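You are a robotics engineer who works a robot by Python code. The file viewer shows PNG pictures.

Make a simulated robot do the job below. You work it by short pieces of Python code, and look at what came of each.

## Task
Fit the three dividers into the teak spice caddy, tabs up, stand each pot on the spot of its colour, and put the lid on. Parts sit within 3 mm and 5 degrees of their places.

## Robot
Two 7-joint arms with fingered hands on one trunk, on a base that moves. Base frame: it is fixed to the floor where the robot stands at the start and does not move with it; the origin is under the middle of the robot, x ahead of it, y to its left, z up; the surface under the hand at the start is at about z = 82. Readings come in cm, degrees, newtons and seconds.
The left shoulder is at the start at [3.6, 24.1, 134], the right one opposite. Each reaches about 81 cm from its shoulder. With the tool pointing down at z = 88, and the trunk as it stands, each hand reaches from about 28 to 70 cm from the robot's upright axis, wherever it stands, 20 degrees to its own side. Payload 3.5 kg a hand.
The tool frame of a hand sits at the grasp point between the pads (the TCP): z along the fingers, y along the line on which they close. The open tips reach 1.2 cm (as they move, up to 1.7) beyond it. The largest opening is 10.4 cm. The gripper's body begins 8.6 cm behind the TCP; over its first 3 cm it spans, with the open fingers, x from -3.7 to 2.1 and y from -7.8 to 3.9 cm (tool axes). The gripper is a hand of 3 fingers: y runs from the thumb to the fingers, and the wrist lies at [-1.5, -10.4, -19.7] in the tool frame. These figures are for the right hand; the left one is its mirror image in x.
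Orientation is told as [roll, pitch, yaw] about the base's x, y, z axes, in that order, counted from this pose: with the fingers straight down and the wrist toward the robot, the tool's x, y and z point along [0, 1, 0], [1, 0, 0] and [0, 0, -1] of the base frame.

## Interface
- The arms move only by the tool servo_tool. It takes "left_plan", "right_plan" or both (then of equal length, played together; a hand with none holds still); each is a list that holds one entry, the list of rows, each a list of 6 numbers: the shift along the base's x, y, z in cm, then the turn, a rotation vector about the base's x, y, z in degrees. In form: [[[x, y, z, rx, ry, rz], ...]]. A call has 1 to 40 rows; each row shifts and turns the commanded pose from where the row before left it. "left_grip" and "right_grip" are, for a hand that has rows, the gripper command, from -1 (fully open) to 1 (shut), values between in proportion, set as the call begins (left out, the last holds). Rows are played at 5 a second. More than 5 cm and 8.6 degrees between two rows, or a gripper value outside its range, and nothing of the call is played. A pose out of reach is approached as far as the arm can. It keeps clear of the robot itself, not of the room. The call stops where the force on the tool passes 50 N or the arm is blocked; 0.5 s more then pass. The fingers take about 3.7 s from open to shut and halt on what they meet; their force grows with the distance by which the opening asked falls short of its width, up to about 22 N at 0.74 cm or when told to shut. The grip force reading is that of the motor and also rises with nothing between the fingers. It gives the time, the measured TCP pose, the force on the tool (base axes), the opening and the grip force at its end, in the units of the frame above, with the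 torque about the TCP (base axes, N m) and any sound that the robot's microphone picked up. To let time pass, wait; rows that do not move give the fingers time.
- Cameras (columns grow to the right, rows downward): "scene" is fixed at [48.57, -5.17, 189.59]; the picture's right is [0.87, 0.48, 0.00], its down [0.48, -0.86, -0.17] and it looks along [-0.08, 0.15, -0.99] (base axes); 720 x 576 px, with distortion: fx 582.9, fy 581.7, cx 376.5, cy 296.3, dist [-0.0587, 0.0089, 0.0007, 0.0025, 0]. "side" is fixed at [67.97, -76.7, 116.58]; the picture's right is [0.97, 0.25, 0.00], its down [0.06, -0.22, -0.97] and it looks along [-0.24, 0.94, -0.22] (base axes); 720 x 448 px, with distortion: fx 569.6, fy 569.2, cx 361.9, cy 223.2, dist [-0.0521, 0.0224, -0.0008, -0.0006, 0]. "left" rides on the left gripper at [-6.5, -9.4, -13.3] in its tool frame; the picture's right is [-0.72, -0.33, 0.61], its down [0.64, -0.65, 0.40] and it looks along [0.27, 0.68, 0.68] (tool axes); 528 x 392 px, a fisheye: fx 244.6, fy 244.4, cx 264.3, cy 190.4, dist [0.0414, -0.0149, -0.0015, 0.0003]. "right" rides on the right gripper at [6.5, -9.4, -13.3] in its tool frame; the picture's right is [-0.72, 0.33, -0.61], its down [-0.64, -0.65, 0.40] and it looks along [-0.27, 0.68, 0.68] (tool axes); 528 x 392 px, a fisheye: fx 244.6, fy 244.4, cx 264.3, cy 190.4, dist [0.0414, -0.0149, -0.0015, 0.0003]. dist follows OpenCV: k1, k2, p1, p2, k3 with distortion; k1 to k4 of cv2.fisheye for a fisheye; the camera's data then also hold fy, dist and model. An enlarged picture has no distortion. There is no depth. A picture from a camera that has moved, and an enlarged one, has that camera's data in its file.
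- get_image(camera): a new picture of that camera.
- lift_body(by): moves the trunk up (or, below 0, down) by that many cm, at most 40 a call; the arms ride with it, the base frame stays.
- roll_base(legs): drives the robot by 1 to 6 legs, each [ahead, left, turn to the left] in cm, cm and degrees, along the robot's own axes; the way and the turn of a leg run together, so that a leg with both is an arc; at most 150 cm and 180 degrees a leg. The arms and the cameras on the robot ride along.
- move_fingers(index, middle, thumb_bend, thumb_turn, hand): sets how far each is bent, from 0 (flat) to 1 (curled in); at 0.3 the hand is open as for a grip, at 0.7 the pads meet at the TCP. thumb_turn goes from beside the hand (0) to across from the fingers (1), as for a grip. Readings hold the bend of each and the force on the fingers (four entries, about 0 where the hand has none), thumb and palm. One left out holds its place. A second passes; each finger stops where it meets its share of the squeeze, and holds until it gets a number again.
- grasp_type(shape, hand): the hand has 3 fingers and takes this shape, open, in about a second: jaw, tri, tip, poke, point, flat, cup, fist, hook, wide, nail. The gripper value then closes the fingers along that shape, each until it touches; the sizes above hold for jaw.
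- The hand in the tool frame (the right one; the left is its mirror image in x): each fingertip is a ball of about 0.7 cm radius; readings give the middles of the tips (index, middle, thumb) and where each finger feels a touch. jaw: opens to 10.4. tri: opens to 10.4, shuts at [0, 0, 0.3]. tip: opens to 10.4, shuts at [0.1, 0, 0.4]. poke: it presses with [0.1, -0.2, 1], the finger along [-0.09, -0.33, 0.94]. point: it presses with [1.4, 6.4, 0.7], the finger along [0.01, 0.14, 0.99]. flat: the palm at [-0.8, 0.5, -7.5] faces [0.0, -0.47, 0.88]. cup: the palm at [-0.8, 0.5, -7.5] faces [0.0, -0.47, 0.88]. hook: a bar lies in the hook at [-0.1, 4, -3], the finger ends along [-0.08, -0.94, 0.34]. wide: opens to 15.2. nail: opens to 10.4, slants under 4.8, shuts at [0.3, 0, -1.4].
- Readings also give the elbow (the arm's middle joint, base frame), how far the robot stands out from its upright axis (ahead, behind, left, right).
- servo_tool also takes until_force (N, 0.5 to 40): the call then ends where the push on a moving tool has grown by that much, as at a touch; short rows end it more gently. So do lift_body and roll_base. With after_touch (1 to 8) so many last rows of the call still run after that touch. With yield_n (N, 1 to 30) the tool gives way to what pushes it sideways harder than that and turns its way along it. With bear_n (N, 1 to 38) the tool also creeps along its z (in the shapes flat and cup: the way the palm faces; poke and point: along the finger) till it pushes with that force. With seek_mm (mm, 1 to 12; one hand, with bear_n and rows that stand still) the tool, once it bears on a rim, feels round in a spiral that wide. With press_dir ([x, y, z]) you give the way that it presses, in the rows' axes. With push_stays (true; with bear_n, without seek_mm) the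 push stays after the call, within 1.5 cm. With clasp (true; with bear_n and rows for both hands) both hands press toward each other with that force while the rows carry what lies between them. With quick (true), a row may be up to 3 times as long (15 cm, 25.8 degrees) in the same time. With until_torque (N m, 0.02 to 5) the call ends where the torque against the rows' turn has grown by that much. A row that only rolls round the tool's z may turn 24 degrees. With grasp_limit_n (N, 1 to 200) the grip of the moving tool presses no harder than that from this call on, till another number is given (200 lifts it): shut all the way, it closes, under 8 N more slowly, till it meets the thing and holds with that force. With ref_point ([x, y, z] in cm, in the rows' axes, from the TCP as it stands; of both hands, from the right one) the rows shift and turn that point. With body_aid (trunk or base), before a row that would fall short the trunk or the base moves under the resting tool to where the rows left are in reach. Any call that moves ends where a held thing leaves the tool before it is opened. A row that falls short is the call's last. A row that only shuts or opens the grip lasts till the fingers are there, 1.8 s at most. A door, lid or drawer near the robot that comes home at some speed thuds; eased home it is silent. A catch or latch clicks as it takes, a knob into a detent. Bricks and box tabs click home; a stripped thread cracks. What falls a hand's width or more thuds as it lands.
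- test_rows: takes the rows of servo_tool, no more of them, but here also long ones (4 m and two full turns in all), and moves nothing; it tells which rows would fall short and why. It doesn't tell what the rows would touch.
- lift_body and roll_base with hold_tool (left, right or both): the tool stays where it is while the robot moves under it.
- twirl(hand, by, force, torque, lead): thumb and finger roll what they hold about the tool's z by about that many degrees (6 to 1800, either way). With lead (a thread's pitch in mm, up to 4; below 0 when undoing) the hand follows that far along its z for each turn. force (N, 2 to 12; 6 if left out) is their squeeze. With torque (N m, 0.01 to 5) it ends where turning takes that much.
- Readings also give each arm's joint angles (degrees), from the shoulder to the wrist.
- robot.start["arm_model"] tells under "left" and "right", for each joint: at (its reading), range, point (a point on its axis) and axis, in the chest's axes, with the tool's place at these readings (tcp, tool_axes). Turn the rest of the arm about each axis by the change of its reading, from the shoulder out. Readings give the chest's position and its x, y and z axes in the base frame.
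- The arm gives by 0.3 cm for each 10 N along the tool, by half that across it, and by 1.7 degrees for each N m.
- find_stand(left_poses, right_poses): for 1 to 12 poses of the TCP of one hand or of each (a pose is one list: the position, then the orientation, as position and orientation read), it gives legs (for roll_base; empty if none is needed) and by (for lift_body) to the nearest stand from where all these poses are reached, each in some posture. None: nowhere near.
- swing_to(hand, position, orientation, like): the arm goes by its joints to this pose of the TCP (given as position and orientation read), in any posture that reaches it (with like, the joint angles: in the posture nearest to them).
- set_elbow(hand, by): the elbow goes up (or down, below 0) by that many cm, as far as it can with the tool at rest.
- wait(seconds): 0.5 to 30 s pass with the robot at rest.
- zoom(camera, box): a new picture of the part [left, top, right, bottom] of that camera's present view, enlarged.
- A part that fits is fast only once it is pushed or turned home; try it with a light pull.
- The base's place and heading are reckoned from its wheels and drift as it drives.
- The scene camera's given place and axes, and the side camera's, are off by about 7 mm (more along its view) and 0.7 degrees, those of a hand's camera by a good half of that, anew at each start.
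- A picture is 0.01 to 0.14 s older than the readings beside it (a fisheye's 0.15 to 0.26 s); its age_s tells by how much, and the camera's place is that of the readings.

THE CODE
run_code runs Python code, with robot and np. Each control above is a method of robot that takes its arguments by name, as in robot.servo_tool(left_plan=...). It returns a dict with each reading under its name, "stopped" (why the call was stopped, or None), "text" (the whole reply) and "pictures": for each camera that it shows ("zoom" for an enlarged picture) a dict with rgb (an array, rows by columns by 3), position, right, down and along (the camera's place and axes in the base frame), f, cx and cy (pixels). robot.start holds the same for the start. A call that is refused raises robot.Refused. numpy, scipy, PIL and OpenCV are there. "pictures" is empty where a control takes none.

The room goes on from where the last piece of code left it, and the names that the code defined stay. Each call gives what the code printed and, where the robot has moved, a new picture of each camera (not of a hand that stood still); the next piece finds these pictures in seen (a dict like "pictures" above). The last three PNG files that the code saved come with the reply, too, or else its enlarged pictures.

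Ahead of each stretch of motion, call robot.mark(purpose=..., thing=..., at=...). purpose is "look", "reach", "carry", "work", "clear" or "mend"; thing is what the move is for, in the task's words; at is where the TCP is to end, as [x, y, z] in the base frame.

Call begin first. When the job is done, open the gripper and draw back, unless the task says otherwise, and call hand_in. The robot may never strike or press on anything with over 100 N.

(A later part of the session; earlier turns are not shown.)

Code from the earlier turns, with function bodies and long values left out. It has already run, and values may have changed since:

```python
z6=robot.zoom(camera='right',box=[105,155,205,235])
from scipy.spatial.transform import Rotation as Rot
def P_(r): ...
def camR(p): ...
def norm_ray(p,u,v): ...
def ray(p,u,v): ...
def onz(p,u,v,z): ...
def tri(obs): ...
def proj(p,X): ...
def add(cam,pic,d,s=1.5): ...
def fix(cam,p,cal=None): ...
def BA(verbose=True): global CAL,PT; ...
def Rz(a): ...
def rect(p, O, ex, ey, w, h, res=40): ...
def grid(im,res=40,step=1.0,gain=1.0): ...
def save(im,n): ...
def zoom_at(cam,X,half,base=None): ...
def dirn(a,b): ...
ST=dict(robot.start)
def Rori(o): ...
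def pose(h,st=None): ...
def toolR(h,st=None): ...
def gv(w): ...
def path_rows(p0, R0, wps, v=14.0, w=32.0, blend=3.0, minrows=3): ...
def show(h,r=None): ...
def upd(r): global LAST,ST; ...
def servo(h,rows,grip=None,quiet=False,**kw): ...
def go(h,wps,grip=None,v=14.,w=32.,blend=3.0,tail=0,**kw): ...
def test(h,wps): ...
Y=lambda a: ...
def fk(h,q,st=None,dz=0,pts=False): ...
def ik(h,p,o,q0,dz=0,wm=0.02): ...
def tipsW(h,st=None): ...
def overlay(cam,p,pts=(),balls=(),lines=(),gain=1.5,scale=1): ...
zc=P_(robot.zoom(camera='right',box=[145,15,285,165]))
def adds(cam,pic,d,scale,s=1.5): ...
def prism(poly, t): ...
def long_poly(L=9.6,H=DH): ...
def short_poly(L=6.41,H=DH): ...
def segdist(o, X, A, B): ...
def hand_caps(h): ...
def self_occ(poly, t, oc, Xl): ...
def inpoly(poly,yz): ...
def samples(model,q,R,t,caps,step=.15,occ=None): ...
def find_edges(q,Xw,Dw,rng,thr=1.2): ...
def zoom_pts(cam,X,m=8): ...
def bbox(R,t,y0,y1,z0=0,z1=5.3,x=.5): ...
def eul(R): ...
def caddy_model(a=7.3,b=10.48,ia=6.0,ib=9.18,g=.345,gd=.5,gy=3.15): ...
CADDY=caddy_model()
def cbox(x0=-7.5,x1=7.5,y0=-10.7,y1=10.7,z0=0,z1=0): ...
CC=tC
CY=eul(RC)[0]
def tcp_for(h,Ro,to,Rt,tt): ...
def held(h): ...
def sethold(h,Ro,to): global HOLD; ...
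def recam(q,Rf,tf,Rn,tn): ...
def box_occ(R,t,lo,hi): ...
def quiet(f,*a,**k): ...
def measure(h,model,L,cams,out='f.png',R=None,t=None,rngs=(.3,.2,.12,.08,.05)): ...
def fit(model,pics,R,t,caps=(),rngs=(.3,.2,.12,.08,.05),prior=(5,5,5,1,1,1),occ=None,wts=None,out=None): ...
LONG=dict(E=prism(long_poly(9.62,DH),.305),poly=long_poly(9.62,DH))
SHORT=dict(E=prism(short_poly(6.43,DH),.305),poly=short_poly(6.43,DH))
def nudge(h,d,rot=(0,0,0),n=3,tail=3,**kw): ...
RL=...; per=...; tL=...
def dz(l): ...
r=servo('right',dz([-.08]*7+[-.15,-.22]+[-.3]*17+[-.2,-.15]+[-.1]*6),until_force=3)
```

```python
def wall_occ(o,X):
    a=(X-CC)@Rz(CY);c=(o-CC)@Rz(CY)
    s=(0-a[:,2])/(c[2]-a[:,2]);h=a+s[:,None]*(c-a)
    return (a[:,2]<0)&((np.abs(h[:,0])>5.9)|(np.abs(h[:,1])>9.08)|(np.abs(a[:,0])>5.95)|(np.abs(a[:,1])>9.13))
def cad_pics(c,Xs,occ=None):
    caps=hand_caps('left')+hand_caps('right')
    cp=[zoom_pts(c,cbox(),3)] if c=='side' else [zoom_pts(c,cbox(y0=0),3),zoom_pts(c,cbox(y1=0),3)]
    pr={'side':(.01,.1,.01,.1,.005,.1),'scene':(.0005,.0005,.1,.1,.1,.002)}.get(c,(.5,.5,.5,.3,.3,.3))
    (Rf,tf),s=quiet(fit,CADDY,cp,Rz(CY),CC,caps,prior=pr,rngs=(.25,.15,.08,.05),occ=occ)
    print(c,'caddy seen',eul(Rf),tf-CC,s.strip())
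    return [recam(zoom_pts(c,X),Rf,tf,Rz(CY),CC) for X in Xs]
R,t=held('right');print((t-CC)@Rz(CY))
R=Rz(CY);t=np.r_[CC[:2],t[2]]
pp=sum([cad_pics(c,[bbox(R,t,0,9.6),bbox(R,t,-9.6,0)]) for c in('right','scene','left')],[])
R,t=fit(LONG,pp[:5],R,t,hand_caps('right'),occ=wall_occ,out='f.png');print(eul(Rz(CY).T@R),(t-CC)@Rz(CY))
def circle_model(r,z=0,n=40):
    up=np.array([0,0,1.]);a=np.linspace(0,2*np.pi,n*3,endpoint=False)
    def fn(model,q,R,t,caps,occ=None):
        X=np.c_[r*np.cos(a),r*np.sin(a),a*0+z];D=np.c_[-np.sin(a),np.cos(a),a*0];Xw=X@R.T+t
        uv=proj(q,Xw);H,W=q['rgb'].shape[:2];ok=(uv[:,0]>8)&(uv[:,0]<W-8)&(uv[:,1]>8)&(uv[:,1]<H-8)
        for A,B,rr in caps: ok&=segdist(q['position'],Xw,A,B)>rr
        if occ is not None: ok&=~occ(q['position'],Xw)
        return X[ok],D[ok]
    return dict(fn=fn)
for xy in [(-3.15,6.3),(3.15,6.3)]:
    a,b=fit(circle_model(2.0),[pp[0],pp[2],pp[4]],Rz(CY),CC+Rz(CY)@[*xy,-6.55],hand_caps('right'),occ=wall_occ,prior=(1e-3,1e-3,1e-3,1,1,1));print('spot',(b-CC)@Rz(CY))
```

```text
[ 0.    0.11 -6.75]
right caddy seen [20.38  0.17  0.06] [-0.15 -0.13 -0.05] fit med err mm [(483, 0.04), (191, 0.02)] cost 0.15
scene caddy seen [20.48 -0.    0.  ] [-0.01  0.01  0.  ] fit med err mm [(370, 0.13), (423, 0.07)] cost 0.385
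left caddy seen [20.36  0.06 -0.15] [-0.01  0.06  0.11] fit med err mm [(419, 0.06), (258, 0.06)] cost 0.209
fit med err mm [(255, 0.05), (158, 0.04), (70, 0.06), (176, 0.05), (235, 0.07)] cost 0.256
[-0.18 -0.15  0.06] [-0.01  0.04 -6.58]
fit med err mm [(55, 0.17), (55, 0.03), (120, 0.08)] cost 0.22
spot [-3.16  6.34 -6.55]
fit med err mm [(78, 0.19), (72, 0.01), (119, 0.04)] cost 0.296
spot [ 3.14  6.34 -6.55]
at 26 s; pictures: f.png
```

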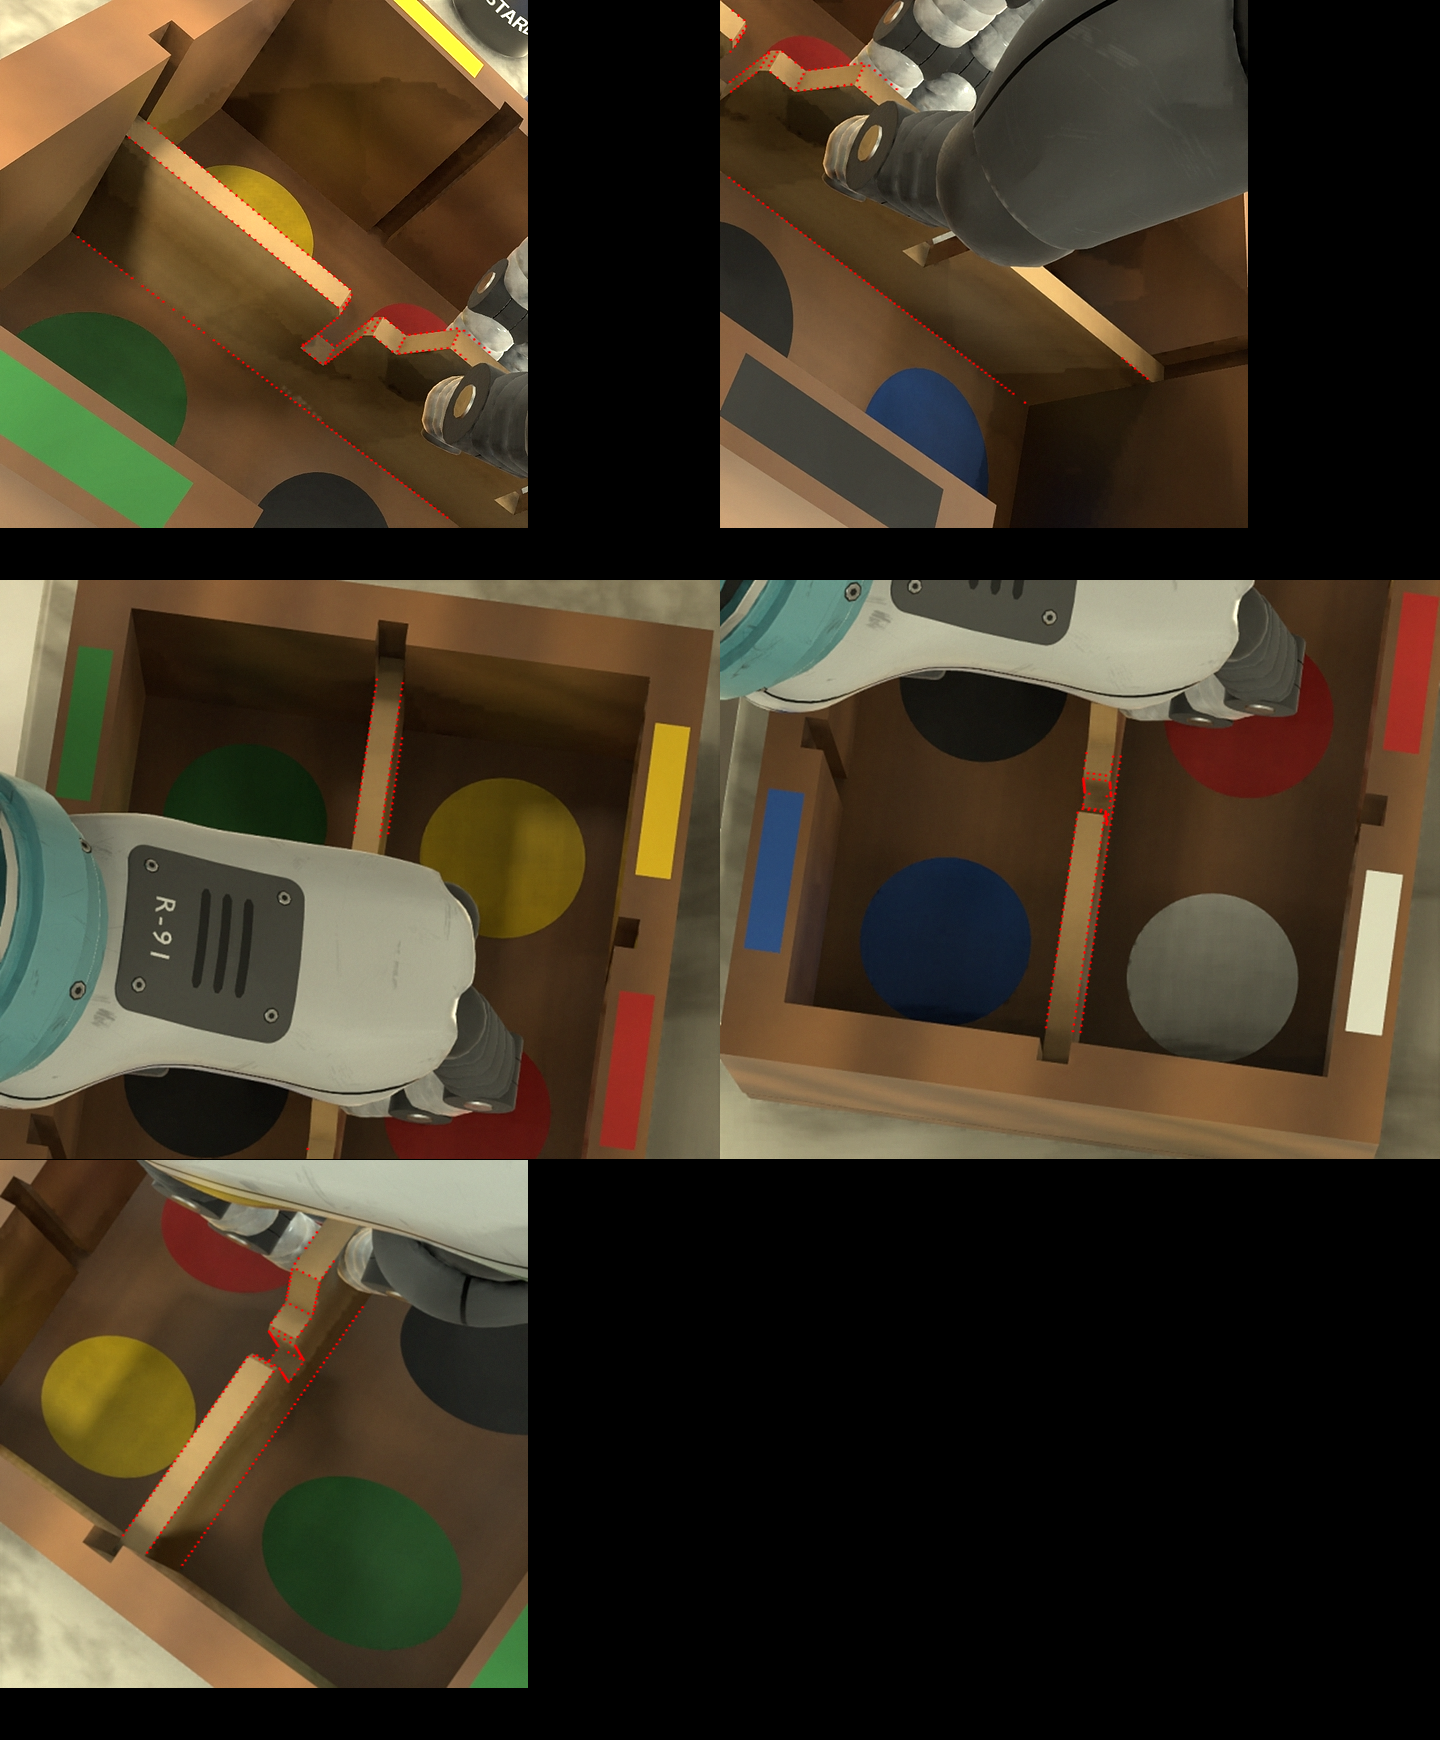

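```python
DV={}
for n in('d1','d2'):
    y,c,_=dirn(n+'a',n+'b');DV[n]=(Rz(y),c-[0,0,4.0])
R,t=DV['d2'];R1,t1=DV['d1']
B=np.vstack([bbox(R,t,-6.5,6.5),bbox(R1,t1,-6.5,6.5)])
pics=[zoom_pts('scene',B),zoom_pts('side',B),fix('right',zc),fix('right',z6)]
rack=box_occ(R1,t1,[-1.3,-1.9,0],[8,1.9,1.7])
for n,m in(('d2','d1'),('d1','d2')):
    o1=box_occ(*DV[m],[-.4,-6.5,0],[.4,6.5,4.1]);o2=box_occ(*DV[m],[-.4,-2,0],[.4,2,5.45])
    DV[n]=fit(SHORT,pics,*DV[n],occ=lambda o,X:o1(o,X)|o2(o,X)|rack(o,X),rngs=(.2,.12,.08),out='f.png' if n=='d2' else None);print(n,eul(DV[n][0]),DV[n][1])
def div_grasp(n):
    R,t=DV[n];return t+R@[0,2.8,3.55],[0,-5.5,eul(R)[0]+.7]
g,o=div_grasp('d2');print(g,o)
def tgt(y,z): return CC+Rz(CY)@[-2.8,y,z+3.55],[0,-5.5,CY+90.7]
p0=pose('right')[0];g1,o1=div_grasp('d1')
test('right',[(p0+[0,0,6],ST['right_orientation']),(g+[0,0,8],o),(g,o),(g+[0,0,10],o),tgt(-3.15,1),tgt(-3.15,-6.6),tgt(-3.15,1),(g1+[0,0,8],o1),(g1,o1),(g1+[0,0,10],o1),tgt(3.15,1),tgt(3.15,-6.6)])
```

```text
fit med err mm [(309, 0.07), (268, 0.11), (238, 0.44), (324, 0.06)] cost 0.775
d2 [20.86  0.04 -0.08] [55.48  7.09 82.03]
fit med err mm [(322, 0.09), (266, 0.13), (290, 0.3), (322, 0.1)] cost 0.772
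d1 [20.87 -0.05 -0.1 ] [52.22  5.85 82.05]
[54.49  9.71 85.58] [0, -5.5, np.float64(21.5615380812831)]
right every row is in reach
right fingertips at the last pose, as now bent (base frame): [[32.0, 17.8, 86.6], [33.3, 18.3, 86.7], [32.9, 16.6, 86.7]]
at 26 s; pictures: scene, side, f.png
```

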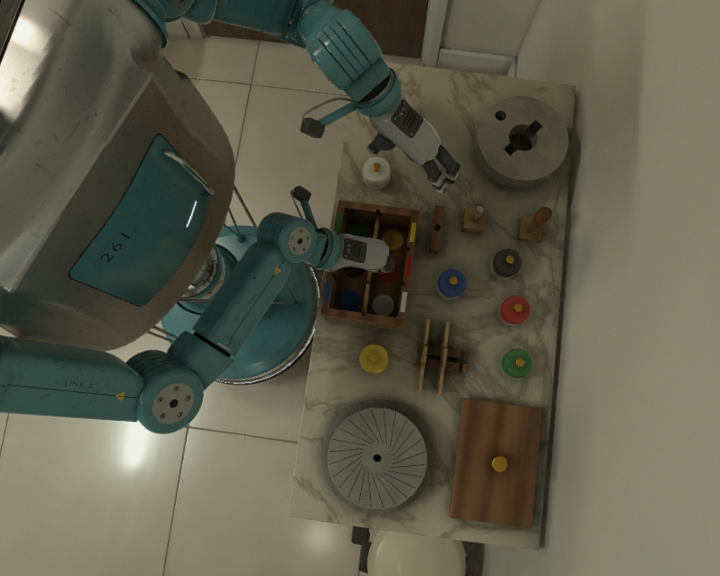

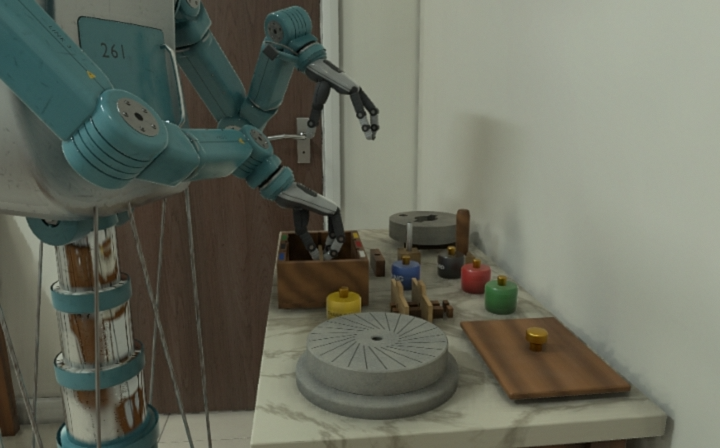

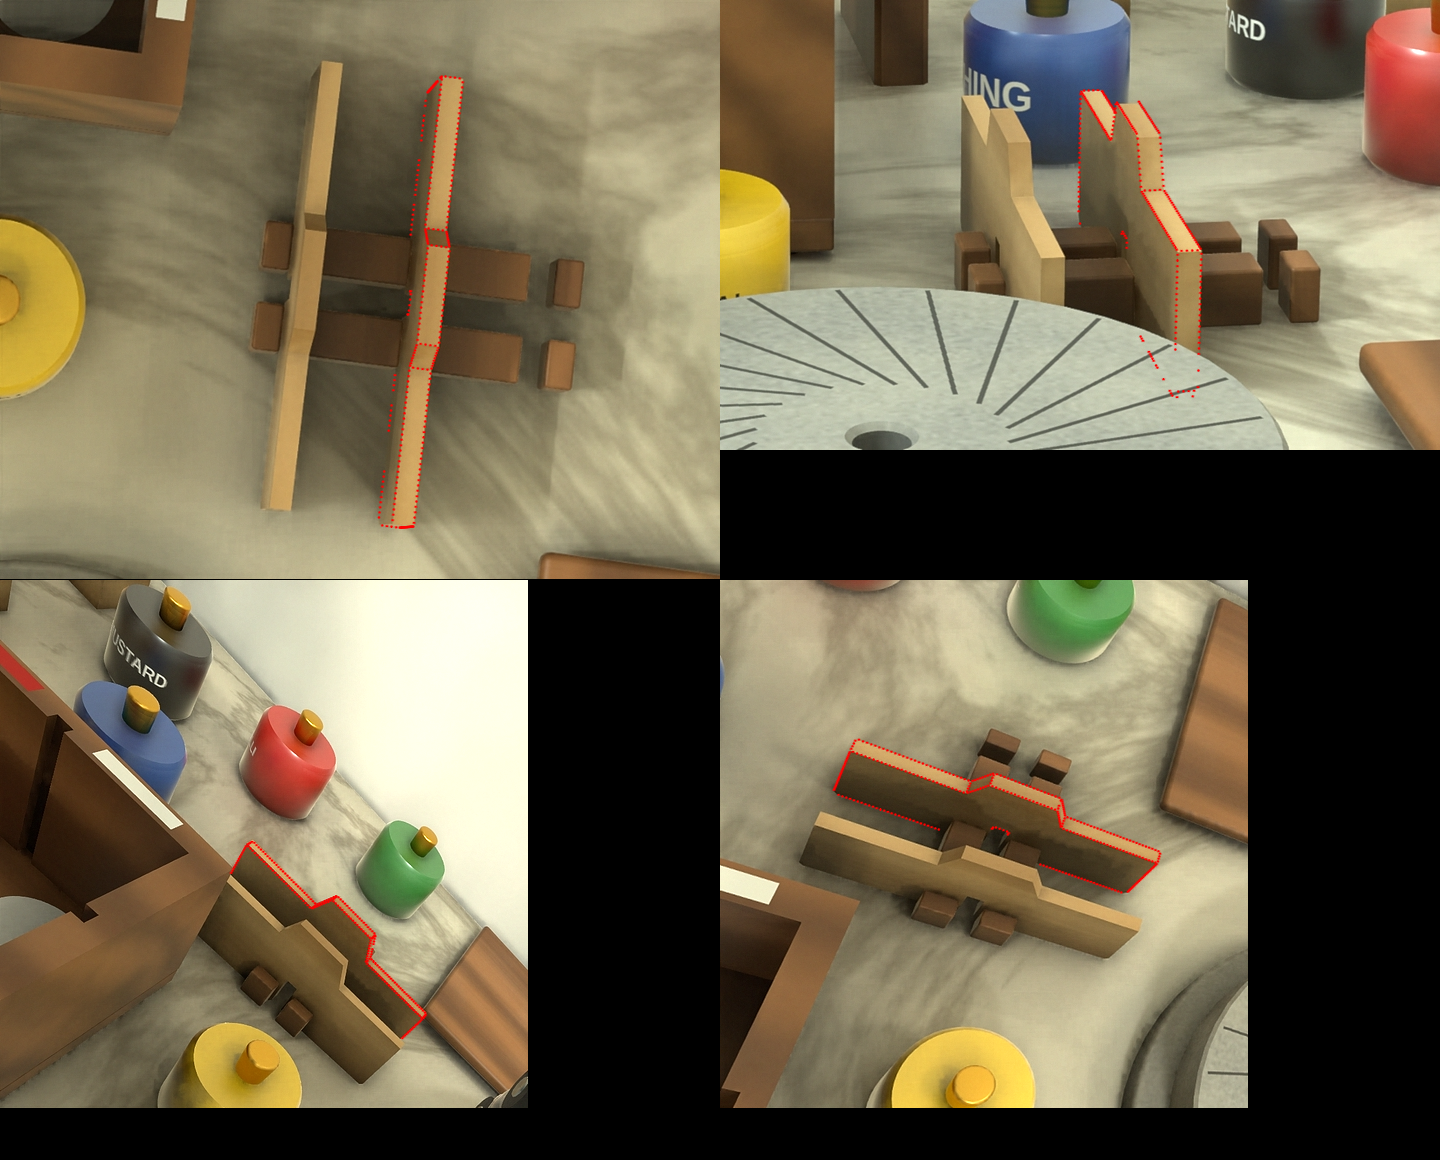

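```python
p0,R0=pose('right')
robot.mark(purpose='clear',thing='long divider',at=[float(x) for x in p0+[0,0,5.5]])
r=servo('right',[[0.]*6]*2,grip=gv(1.7))
robot.mark(purpose='reach',thing='first short divider',at=[float(x) for x in g])
r=go('right',[(p0+[0,0,5.8],R0),(np.r_[g[:2],93.2],o),(g+[0,0,2.3],o)],v=11,blend=3,tail=3)
def check_div(n):
    R,t=DV[n];caps=hand_caps('right')
    pics=[zoom_pts('right',bbox(R,t,-6.5,6.5))]
    oc=[rack]+([box_occ(*DV['d1'],[-.4,-6.5,0],[.4,6.5,4.1]),box_occ(*DV['d1'],[-.4,-2,0],[.4,2,5.45])] if n=='d2' else [])
    a,b=fit(SHORT,pics,R,t,caps,occ=lambda o,X:np.any([f(o,X) for f in oc],0),prior=(.2,.2,.3,.15,.15,.1),rngs=(.25,.15,.08),out='f.png');print('hand cam',eul(a),(b-t)@R)
    print('tcp rel',(pose('right')[0]-t)@R,(pose('right')[0]-b)@a,'tips',(tipsW('right')-b)@a)
    za=zoom_at('side',pose('right')[0]-[0,0,1],45)
    save(overlay('side',za,balls=[(t,.65) for t in tipsW('right')],lines=[(t+R@[0,2.8,4],t+R@[0,2.8,8])],scale=1.5),'a.png')
    return a,b
a,b=check_div('d2')
```

```text
right t 27.0 stop None | pos [36.22, 15.53, 87.9] ori [1.4, -5.2, 21.5] F [0.3, -0.3, -0.5] T [-0.02, -0.01, 0.03] gap 1.77 gf 0.0
   tips [[0.64, 1.46, 0.47], [-1.03, 1.71, 0.32], [-0.02, -1.62, 0.26]] ff [0.1, 0.0, 0.1, 0.0, 0.0, 0.0] q [41.2, -5.6, -89.8, 79.2, -1.2, -69.6, 74.3] elbow [22.22, -18.36, 110.64]
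    right_mean force [-0.09, 0.1, 0.52]
    right joints allow a turn about the tool's z of [10.0, -60.0]
right t 31.1 stop None | pos [54.62, 9.7, 87.99] ori [-0.2, -5.5, 21.7] F [-0.1, -0.2, -0.9] T [0.01, -0.01, 0.0] gap 1.77 gf 0.0
   tips [[0.64, 1.46, 0.47], [-1.03, 1.71, 0.32], [-0.02, -1.62, 0.26]] ff [0.0, 0.0, 0.0, 0.1, 0.1, 0.0] q [56.6, -8.9, -86.4, 43.5, 21.1, -40.6, 57.0] elbow [27.24, -16.55, 116.95]
    right_mean force [-0.19, 0.13, 0.14]
    right joints allow a turn about the tool's z of [30.0, -20.0]
fit med err mm [(174, 0.01)] cost 0.065
hand cam [20.85  0.04 -0.1 ] [-0.08 -0.06  0.05]
tcp rel [0.12 2.74 5.96] [0.2  2.79 5.92] tips [[ 1.69  3.45  5.59]
 [ 1.95  1.79  5.77]
 [-1.39  2.75  5.5 ]]
at 31 s; pictures: scene, right, side, f.png, a.png
```

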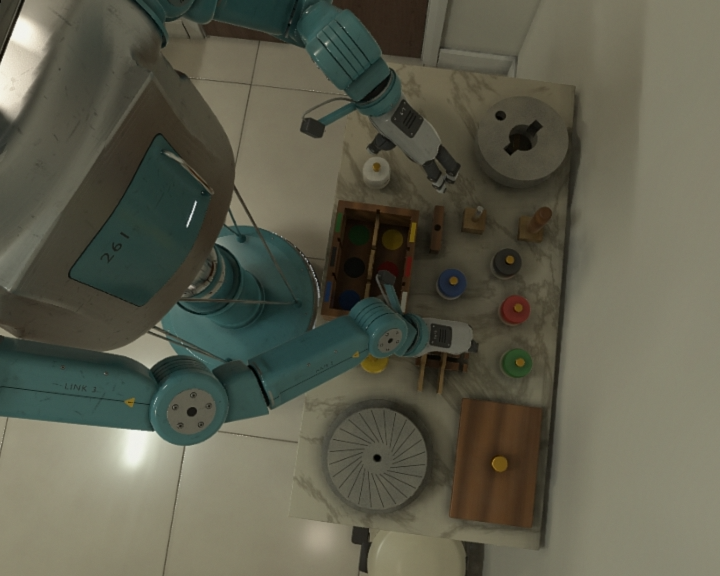

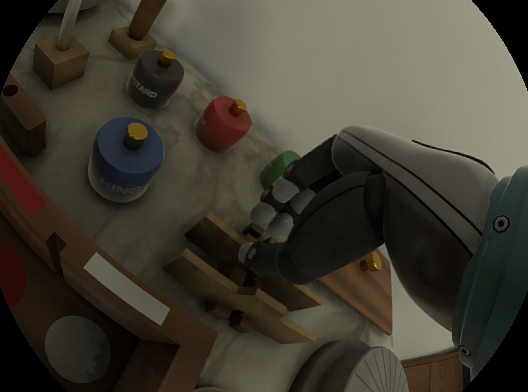

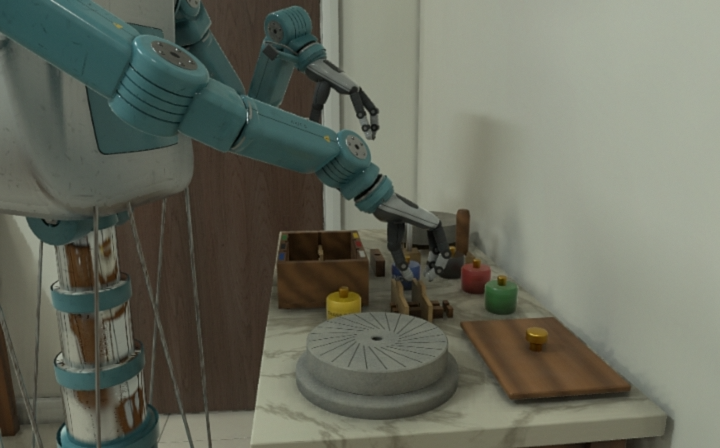

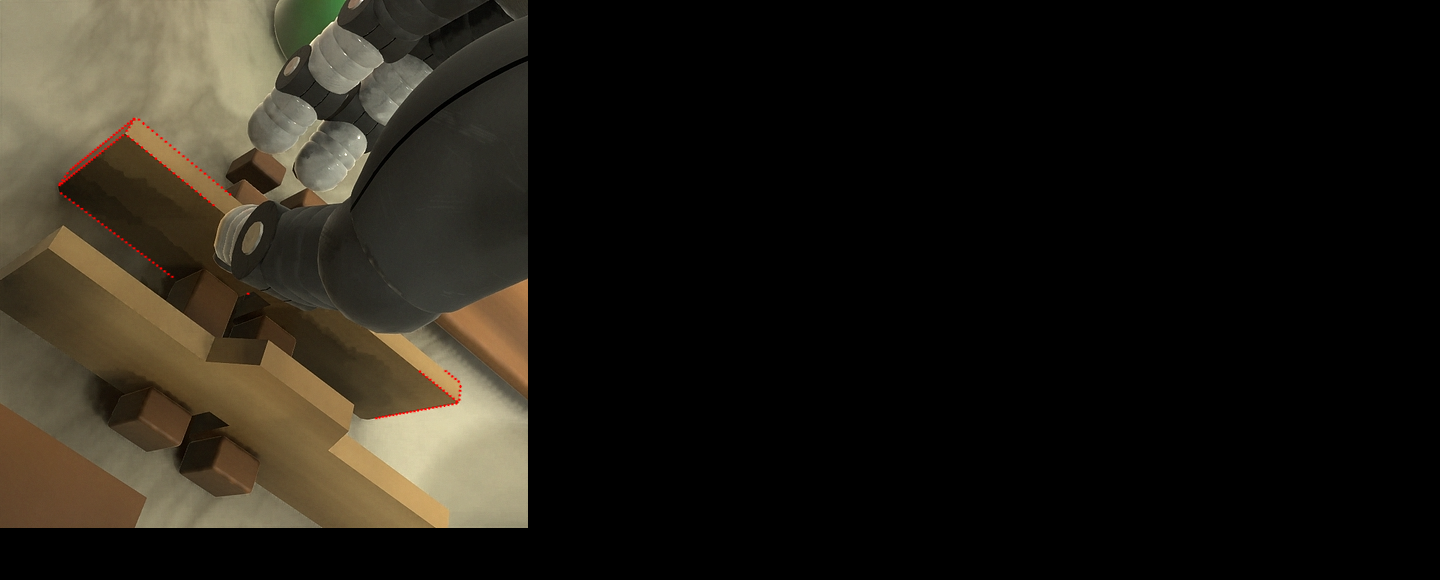

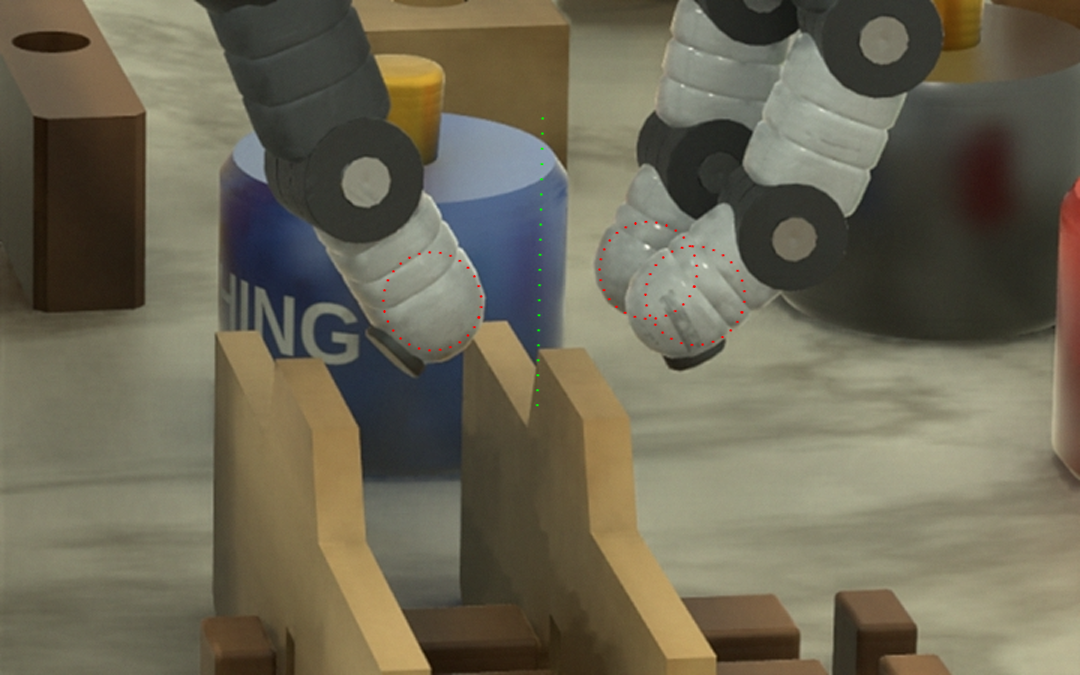

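```python
p0,R0=pose('right');Rd=DV['d2'][0]
r=go('right',[(p0+Rd@[-.12,0,-.8],R0),(p0+Rd@[-.12,0,-2.4],R0)],v=3,blend=.5)
r=servo('right',[[0.]*6]*5,grip=1)
def held_fit(h,model,L,R,t,occ=None,out=None,cams=None):
    pics=[zoom_pts(c,bbox(R,t,-L,L)) for c in (cams or (h,'side'))]
    return fit(model,pics,R,t,hand_caps(h),occ=occ,out=out)
oc=[rack,box_occ(*DV['d1'],[-.4,-6.5,0],[.4,6.5,4.1]),box_occ(*DV['d1'],[-.4,-2,0],[.4,2,5.45])]
R,t=held_fit('right',SHORT,6.5,*DV['d2'],occ=lambda o,X:np.any([f(o,X) for f in oc],0),out='f.png');print(eul(R),t,(pose('right')[0]-t)@R)
sethold('right',R,t)
```

```text
right t 32.8 stop None | pos [54.22, 9.47, 85.59] ori [-0.2, -5.5, 21.7] F [0.1, 0.0, 0.3] T [-0.01, 0.0, 0.0] gap 1.77 gf 0.1
   tips [[0.64, 1.46, 0.47], [-1.03, 1.71, 0.32], [-0.02, -1.62, 0.26]] ff [0.1, 0.0, 0.1, 0.1, 0.0, 0.0] q [54.6, -12.0, -86.6, 35.8, 19.9, -35.5, 56.5] elbow [26.62, -14.99, 116.51]
    right joints allow a turn about the tool's z of [20.0, -10.0]
right t 34.8 stop None | pos [54.62, 9.46, 85.51] ori [-0.2, -5.5, 21.6] F [2.8, -1.2, 0.1] T [-0.03, -0.03, -0.04] gap 0.15 gf 22.1
   tips [[0.84, 0.6, 0.42], [-1.16, 0.71, 0.27], [0.07, -0.94, 0.17]] ff [15.7, 6.9, 0.1, 0.0, 21.0, 0.0] q [54.6, -12.3, -86.5, 35.0, 19.9, -35.2, 56.4] elbow [26.66, -14.91, 116.37]
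    right_mean force [0.9, -0.03, 0.37]
    right_touch [[0.85, 0.19, 0.4], [-1.16, 0.18, 0.31], [0.07, -0.35, 0.18]]
    right joints allow a turn about the tool's z of [20.0, -10.0]
fit med err mm [(120, 0.14), (213, 0.06)] cost 0.459
[22.33 -2.64 -0.7 ] [55.54  7.04 81.97] [0.23 2.54 3.56]
at 35 s; pictures: scene, right, side, f.png
```

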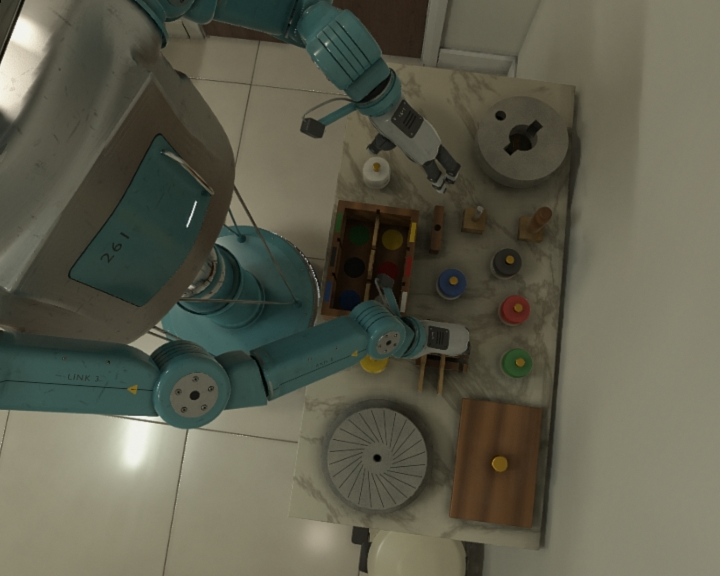

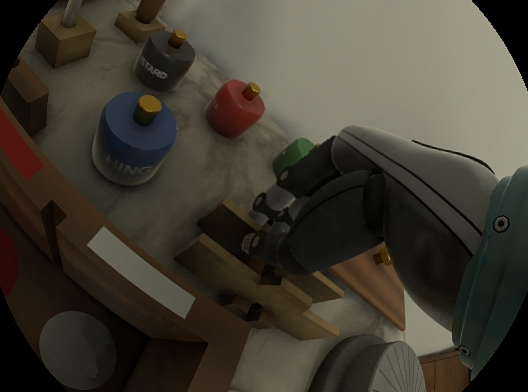

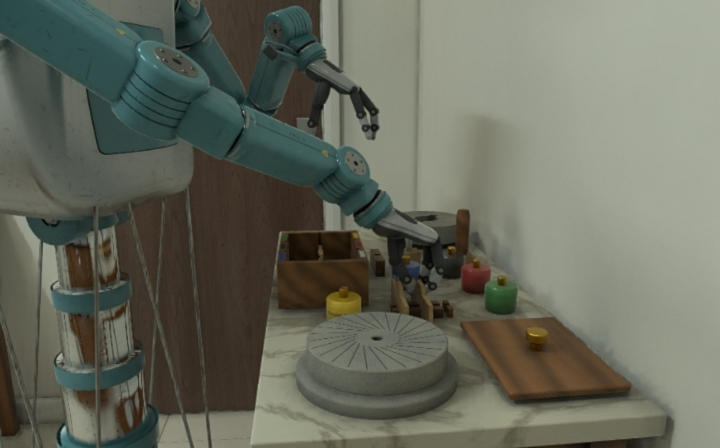

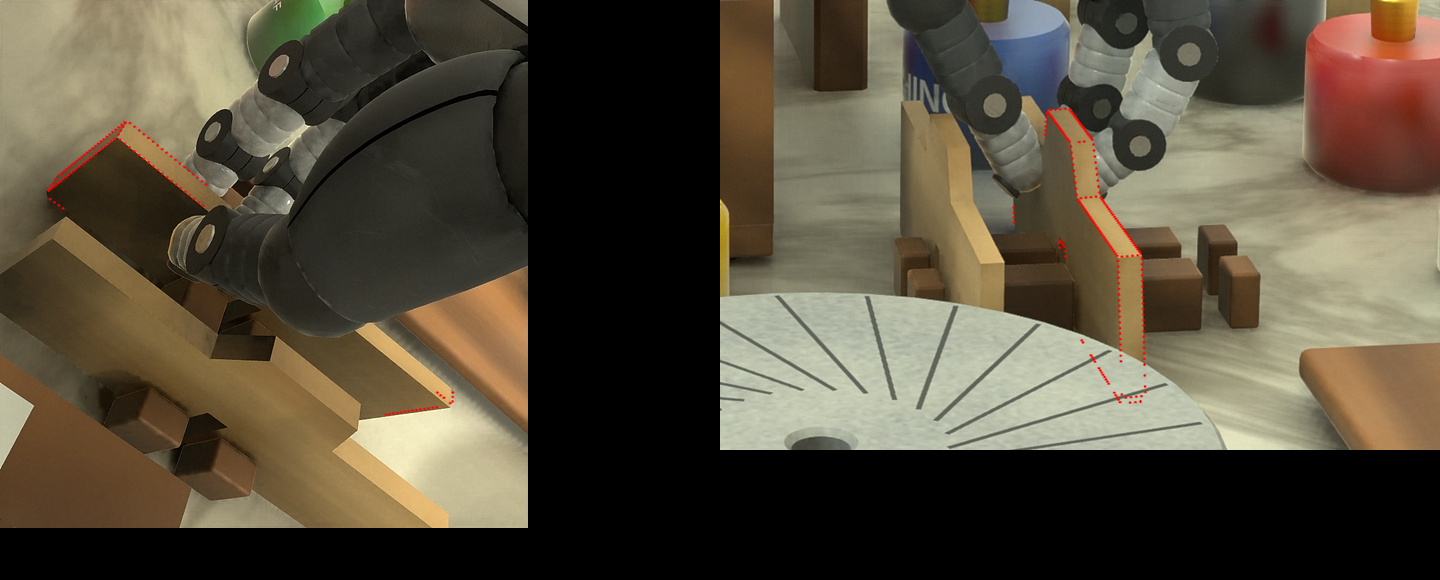

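```python
print(ST['chest position'],ST['chest axes'],ST['left_position'],ST['robot x, y, heading'])
pE,oE=tgt(-3.15,-6.6)
robot.mark(purpose='carry',thing='first short divider',at=[float(x) for x in pE])
r=servo('right',dz([.2,.4,.5,.5,.5,.5,.5]),until_force=6)
print(ST['chest position'],ST['chest axes'],ST['left_position'])
R,t=held_fit('right',SHORT,6.5,*held('right'),out='f.png',cams=['right']);print(eul(R),t,(pose('right')[0]-t)@R)
```

```text
[1.7, 0.12, 134.18] [[0.999, 0.0, -0.045], [0.0, 1.0, 0.0001], [0.045, -0.0001, 0.999]] [36.56, 26.78, 108.66] [-0.08, 0.04, -0.2]
right t 36.7 stop None | pos [54.29, 9.58, 88.77] ori [-0.2, -5.5, 21.7] F [-0.6, -0.2, -0.8] T [-0.01, 0.03, -0.02] gap 0.16 gf 22.3
   tips [[0.75, 0.44, 0.45], [-1.16, 0.71, 0.27], [0.07, -0.94, 0.17]] ff [14.2, 7.3, 0.0, 0.0, 21.6, 0.1] q [57.7, -7.0, -87.5, 47.9, 21.5, -42.9, 58.5] elbow [28.09, -17.62, 117.42]
    right_touch [[0.78, 0.14, 0.51], [-1.19, 0.13, 0.42], [0.07, -0.38, 0.3]]
    right joints allow a turn about the tool's z of [30.0, -20.0]
[1.7, 0.15, 134.15] [[0.999, 0.0, -0.0451], [0.0, 1.0, -0.0001], [0.0451, 0.0001, 0.999]] [36.55, 26.81, 108.65]
fit med err mm [(215, 0.01)] cost 0.062
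[23.53 -2.41  1.34] [55.3   7.19 85.05] [0.18 2.68 3.66]
at 37 s; pictures: scene, right, side, f.png
```

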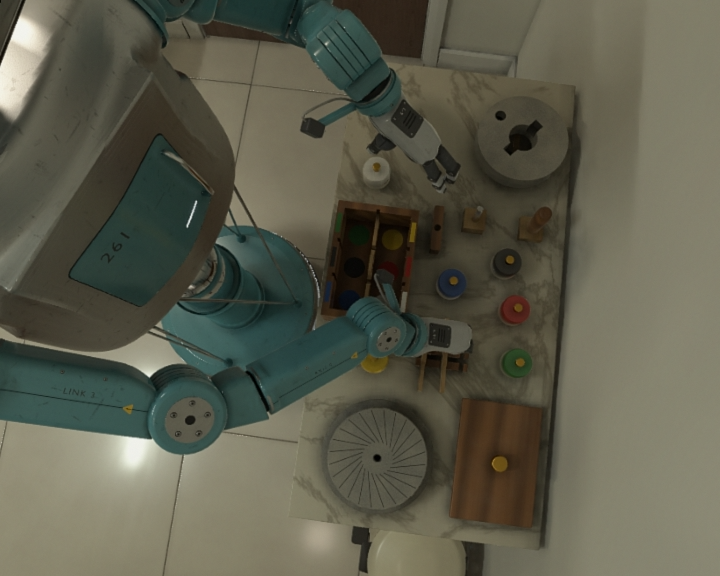

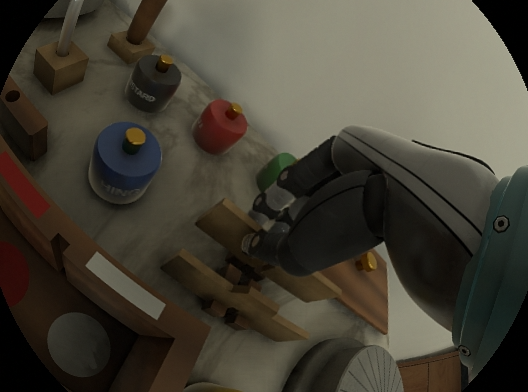

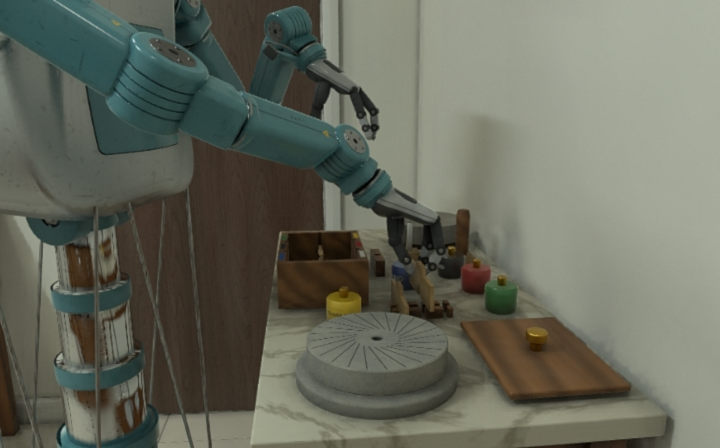

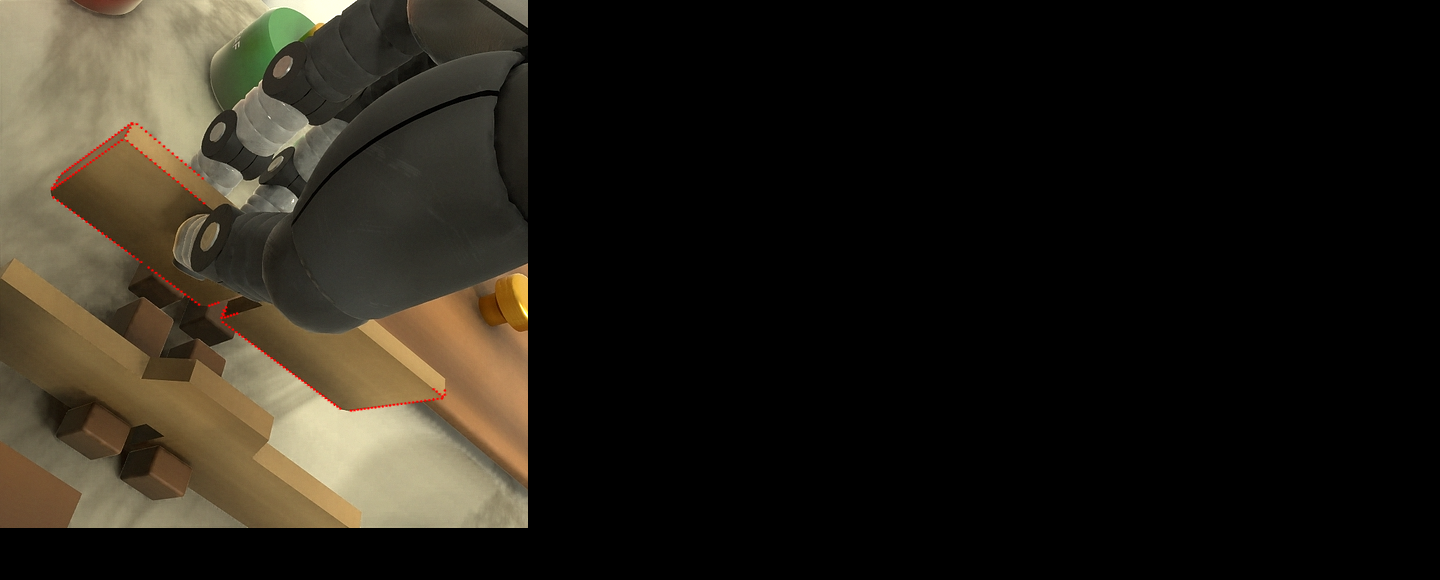

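```python
sethold('right',R,t)
RS=Rz(CY+90)
def gpos(y,z): return CC+Rz(CY)@[0,y,z]
pT,RT=tcp_for('right',R,t,RS,gpos(-3.15,.6)+[-.1,-.03,.03]);p0,R0=pose('right');print(pT,RT.as_euler('xyz',degrees=True))
r=go('right',[(np.r_[p0[:2],pT[2]+1.5],R0),(pT+[0,0,1.5],RT),(pT,RT)],v=10,w=30,blend=3,tail=3)
Rd,td,per=measure('right',SHORT,6.43,['side','scene','right','left']);sethold('right',Rd,td)
def rel(R,t,y): print('err rot(caddy xyz)',Rz(CY).T@Rot.from_matrix(R@RS.T).as_rotvec(degrees=True),'pos',(t-gpos(y,0))@Rz(CY))
def cross(y):
    rel(Rd,td,y)
    for cs in (['side','scene'],['right'],['left','right']):
        (a,b),s=quiet(fit,SHORT,sum([per[c] for c in cs],[]),Rd,td,hand_caps('right'),rngs=(.1,.05));print(cs,end=' ');rel(a,b,y)
cross(-3.15)
```

```text
[34.7  11.68 94.2 ] [ -1.62  -3.13 108.7 ]
right t 41.9 stop None | pos [34.7, 11.54, 94.17] ori [-1.5, -3.1, 108.6] F [-1.3, 0.3, -0.3] T [0.0, 0.02, -0.02] gap 0.18 gf 21.9
   tips [[0.67, 0.67, 0.43], [-1.14, 0.72, 0.44], [-0.11, -0.97, 0.17]] ff [12.6, 7.2, 0.1, 0.0, 19.8, 0.1] q [67.8, 6.3, -97.3, 79.3, 94.4, -43.5, -46.2] elbow [30.83, -24.33, 121.07]
    right_mean force [-0.18, -0.01, 0.01]
    right_touch [[0.61, 0.19, 0.28], [-1.08, 0.28, 0.36], [-0.01, -0.4, 0.32]]
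    right joints allow a turn about the tool's z of [10.0, -60.0]
side caddy seen [20.45  0.09 -0.01] [-0.01  0.    0.01] fit med err mm [(486, 0.04)] cost 0.107
scene caddy seen [20.44  0.    0.  ] [-0.02  0.03  0.  ] fit med err mm [(418, 0.03), (208, 0.06)] cost 0.247
right caddy seen [20.3  -0.19 -0.33] [-0.14 -0.06 -0.1 ] fit med err mm [(233, 0.08), (229, 0.04)] cost 0.21
left caddy seen [20.43  0.21  0.03] [0.01 0.06 0.09] fit med err mm [(581, 0.06), (364, 0.05)] cost 0.211
fit med err mm [(218, 0.09), (4, 0.15), (28, 0.22), (74, 0.19), (60, 0.2), (28, 0.15), (26, 0.3)] cost 0.664
object rel caddy: yaw,lean,pitch [89.97  0.62 -0.08] pos [-0.12 -3.17  0.73]
err rot(caddy xyz) [-0.62 -0.08 -0.03] pos [-0.12 -0.02  0.73]
['side', 'scene'] err rot(caddy xyz) [-0.63 -0.21 -0.64] pos [-0.08  0.01  0.72]
['right'] err rot(caddy xyz) [-1.54 -0.51  1.02] pos [-0.21 -0.22  1.01]
['left', 'right'] err rot(caddy xyz) [-1.44 -1.01 -0.05] pos [-0.11 -0.05  0.76]
at 42 s; pictures: scene, right, side, f.png
```

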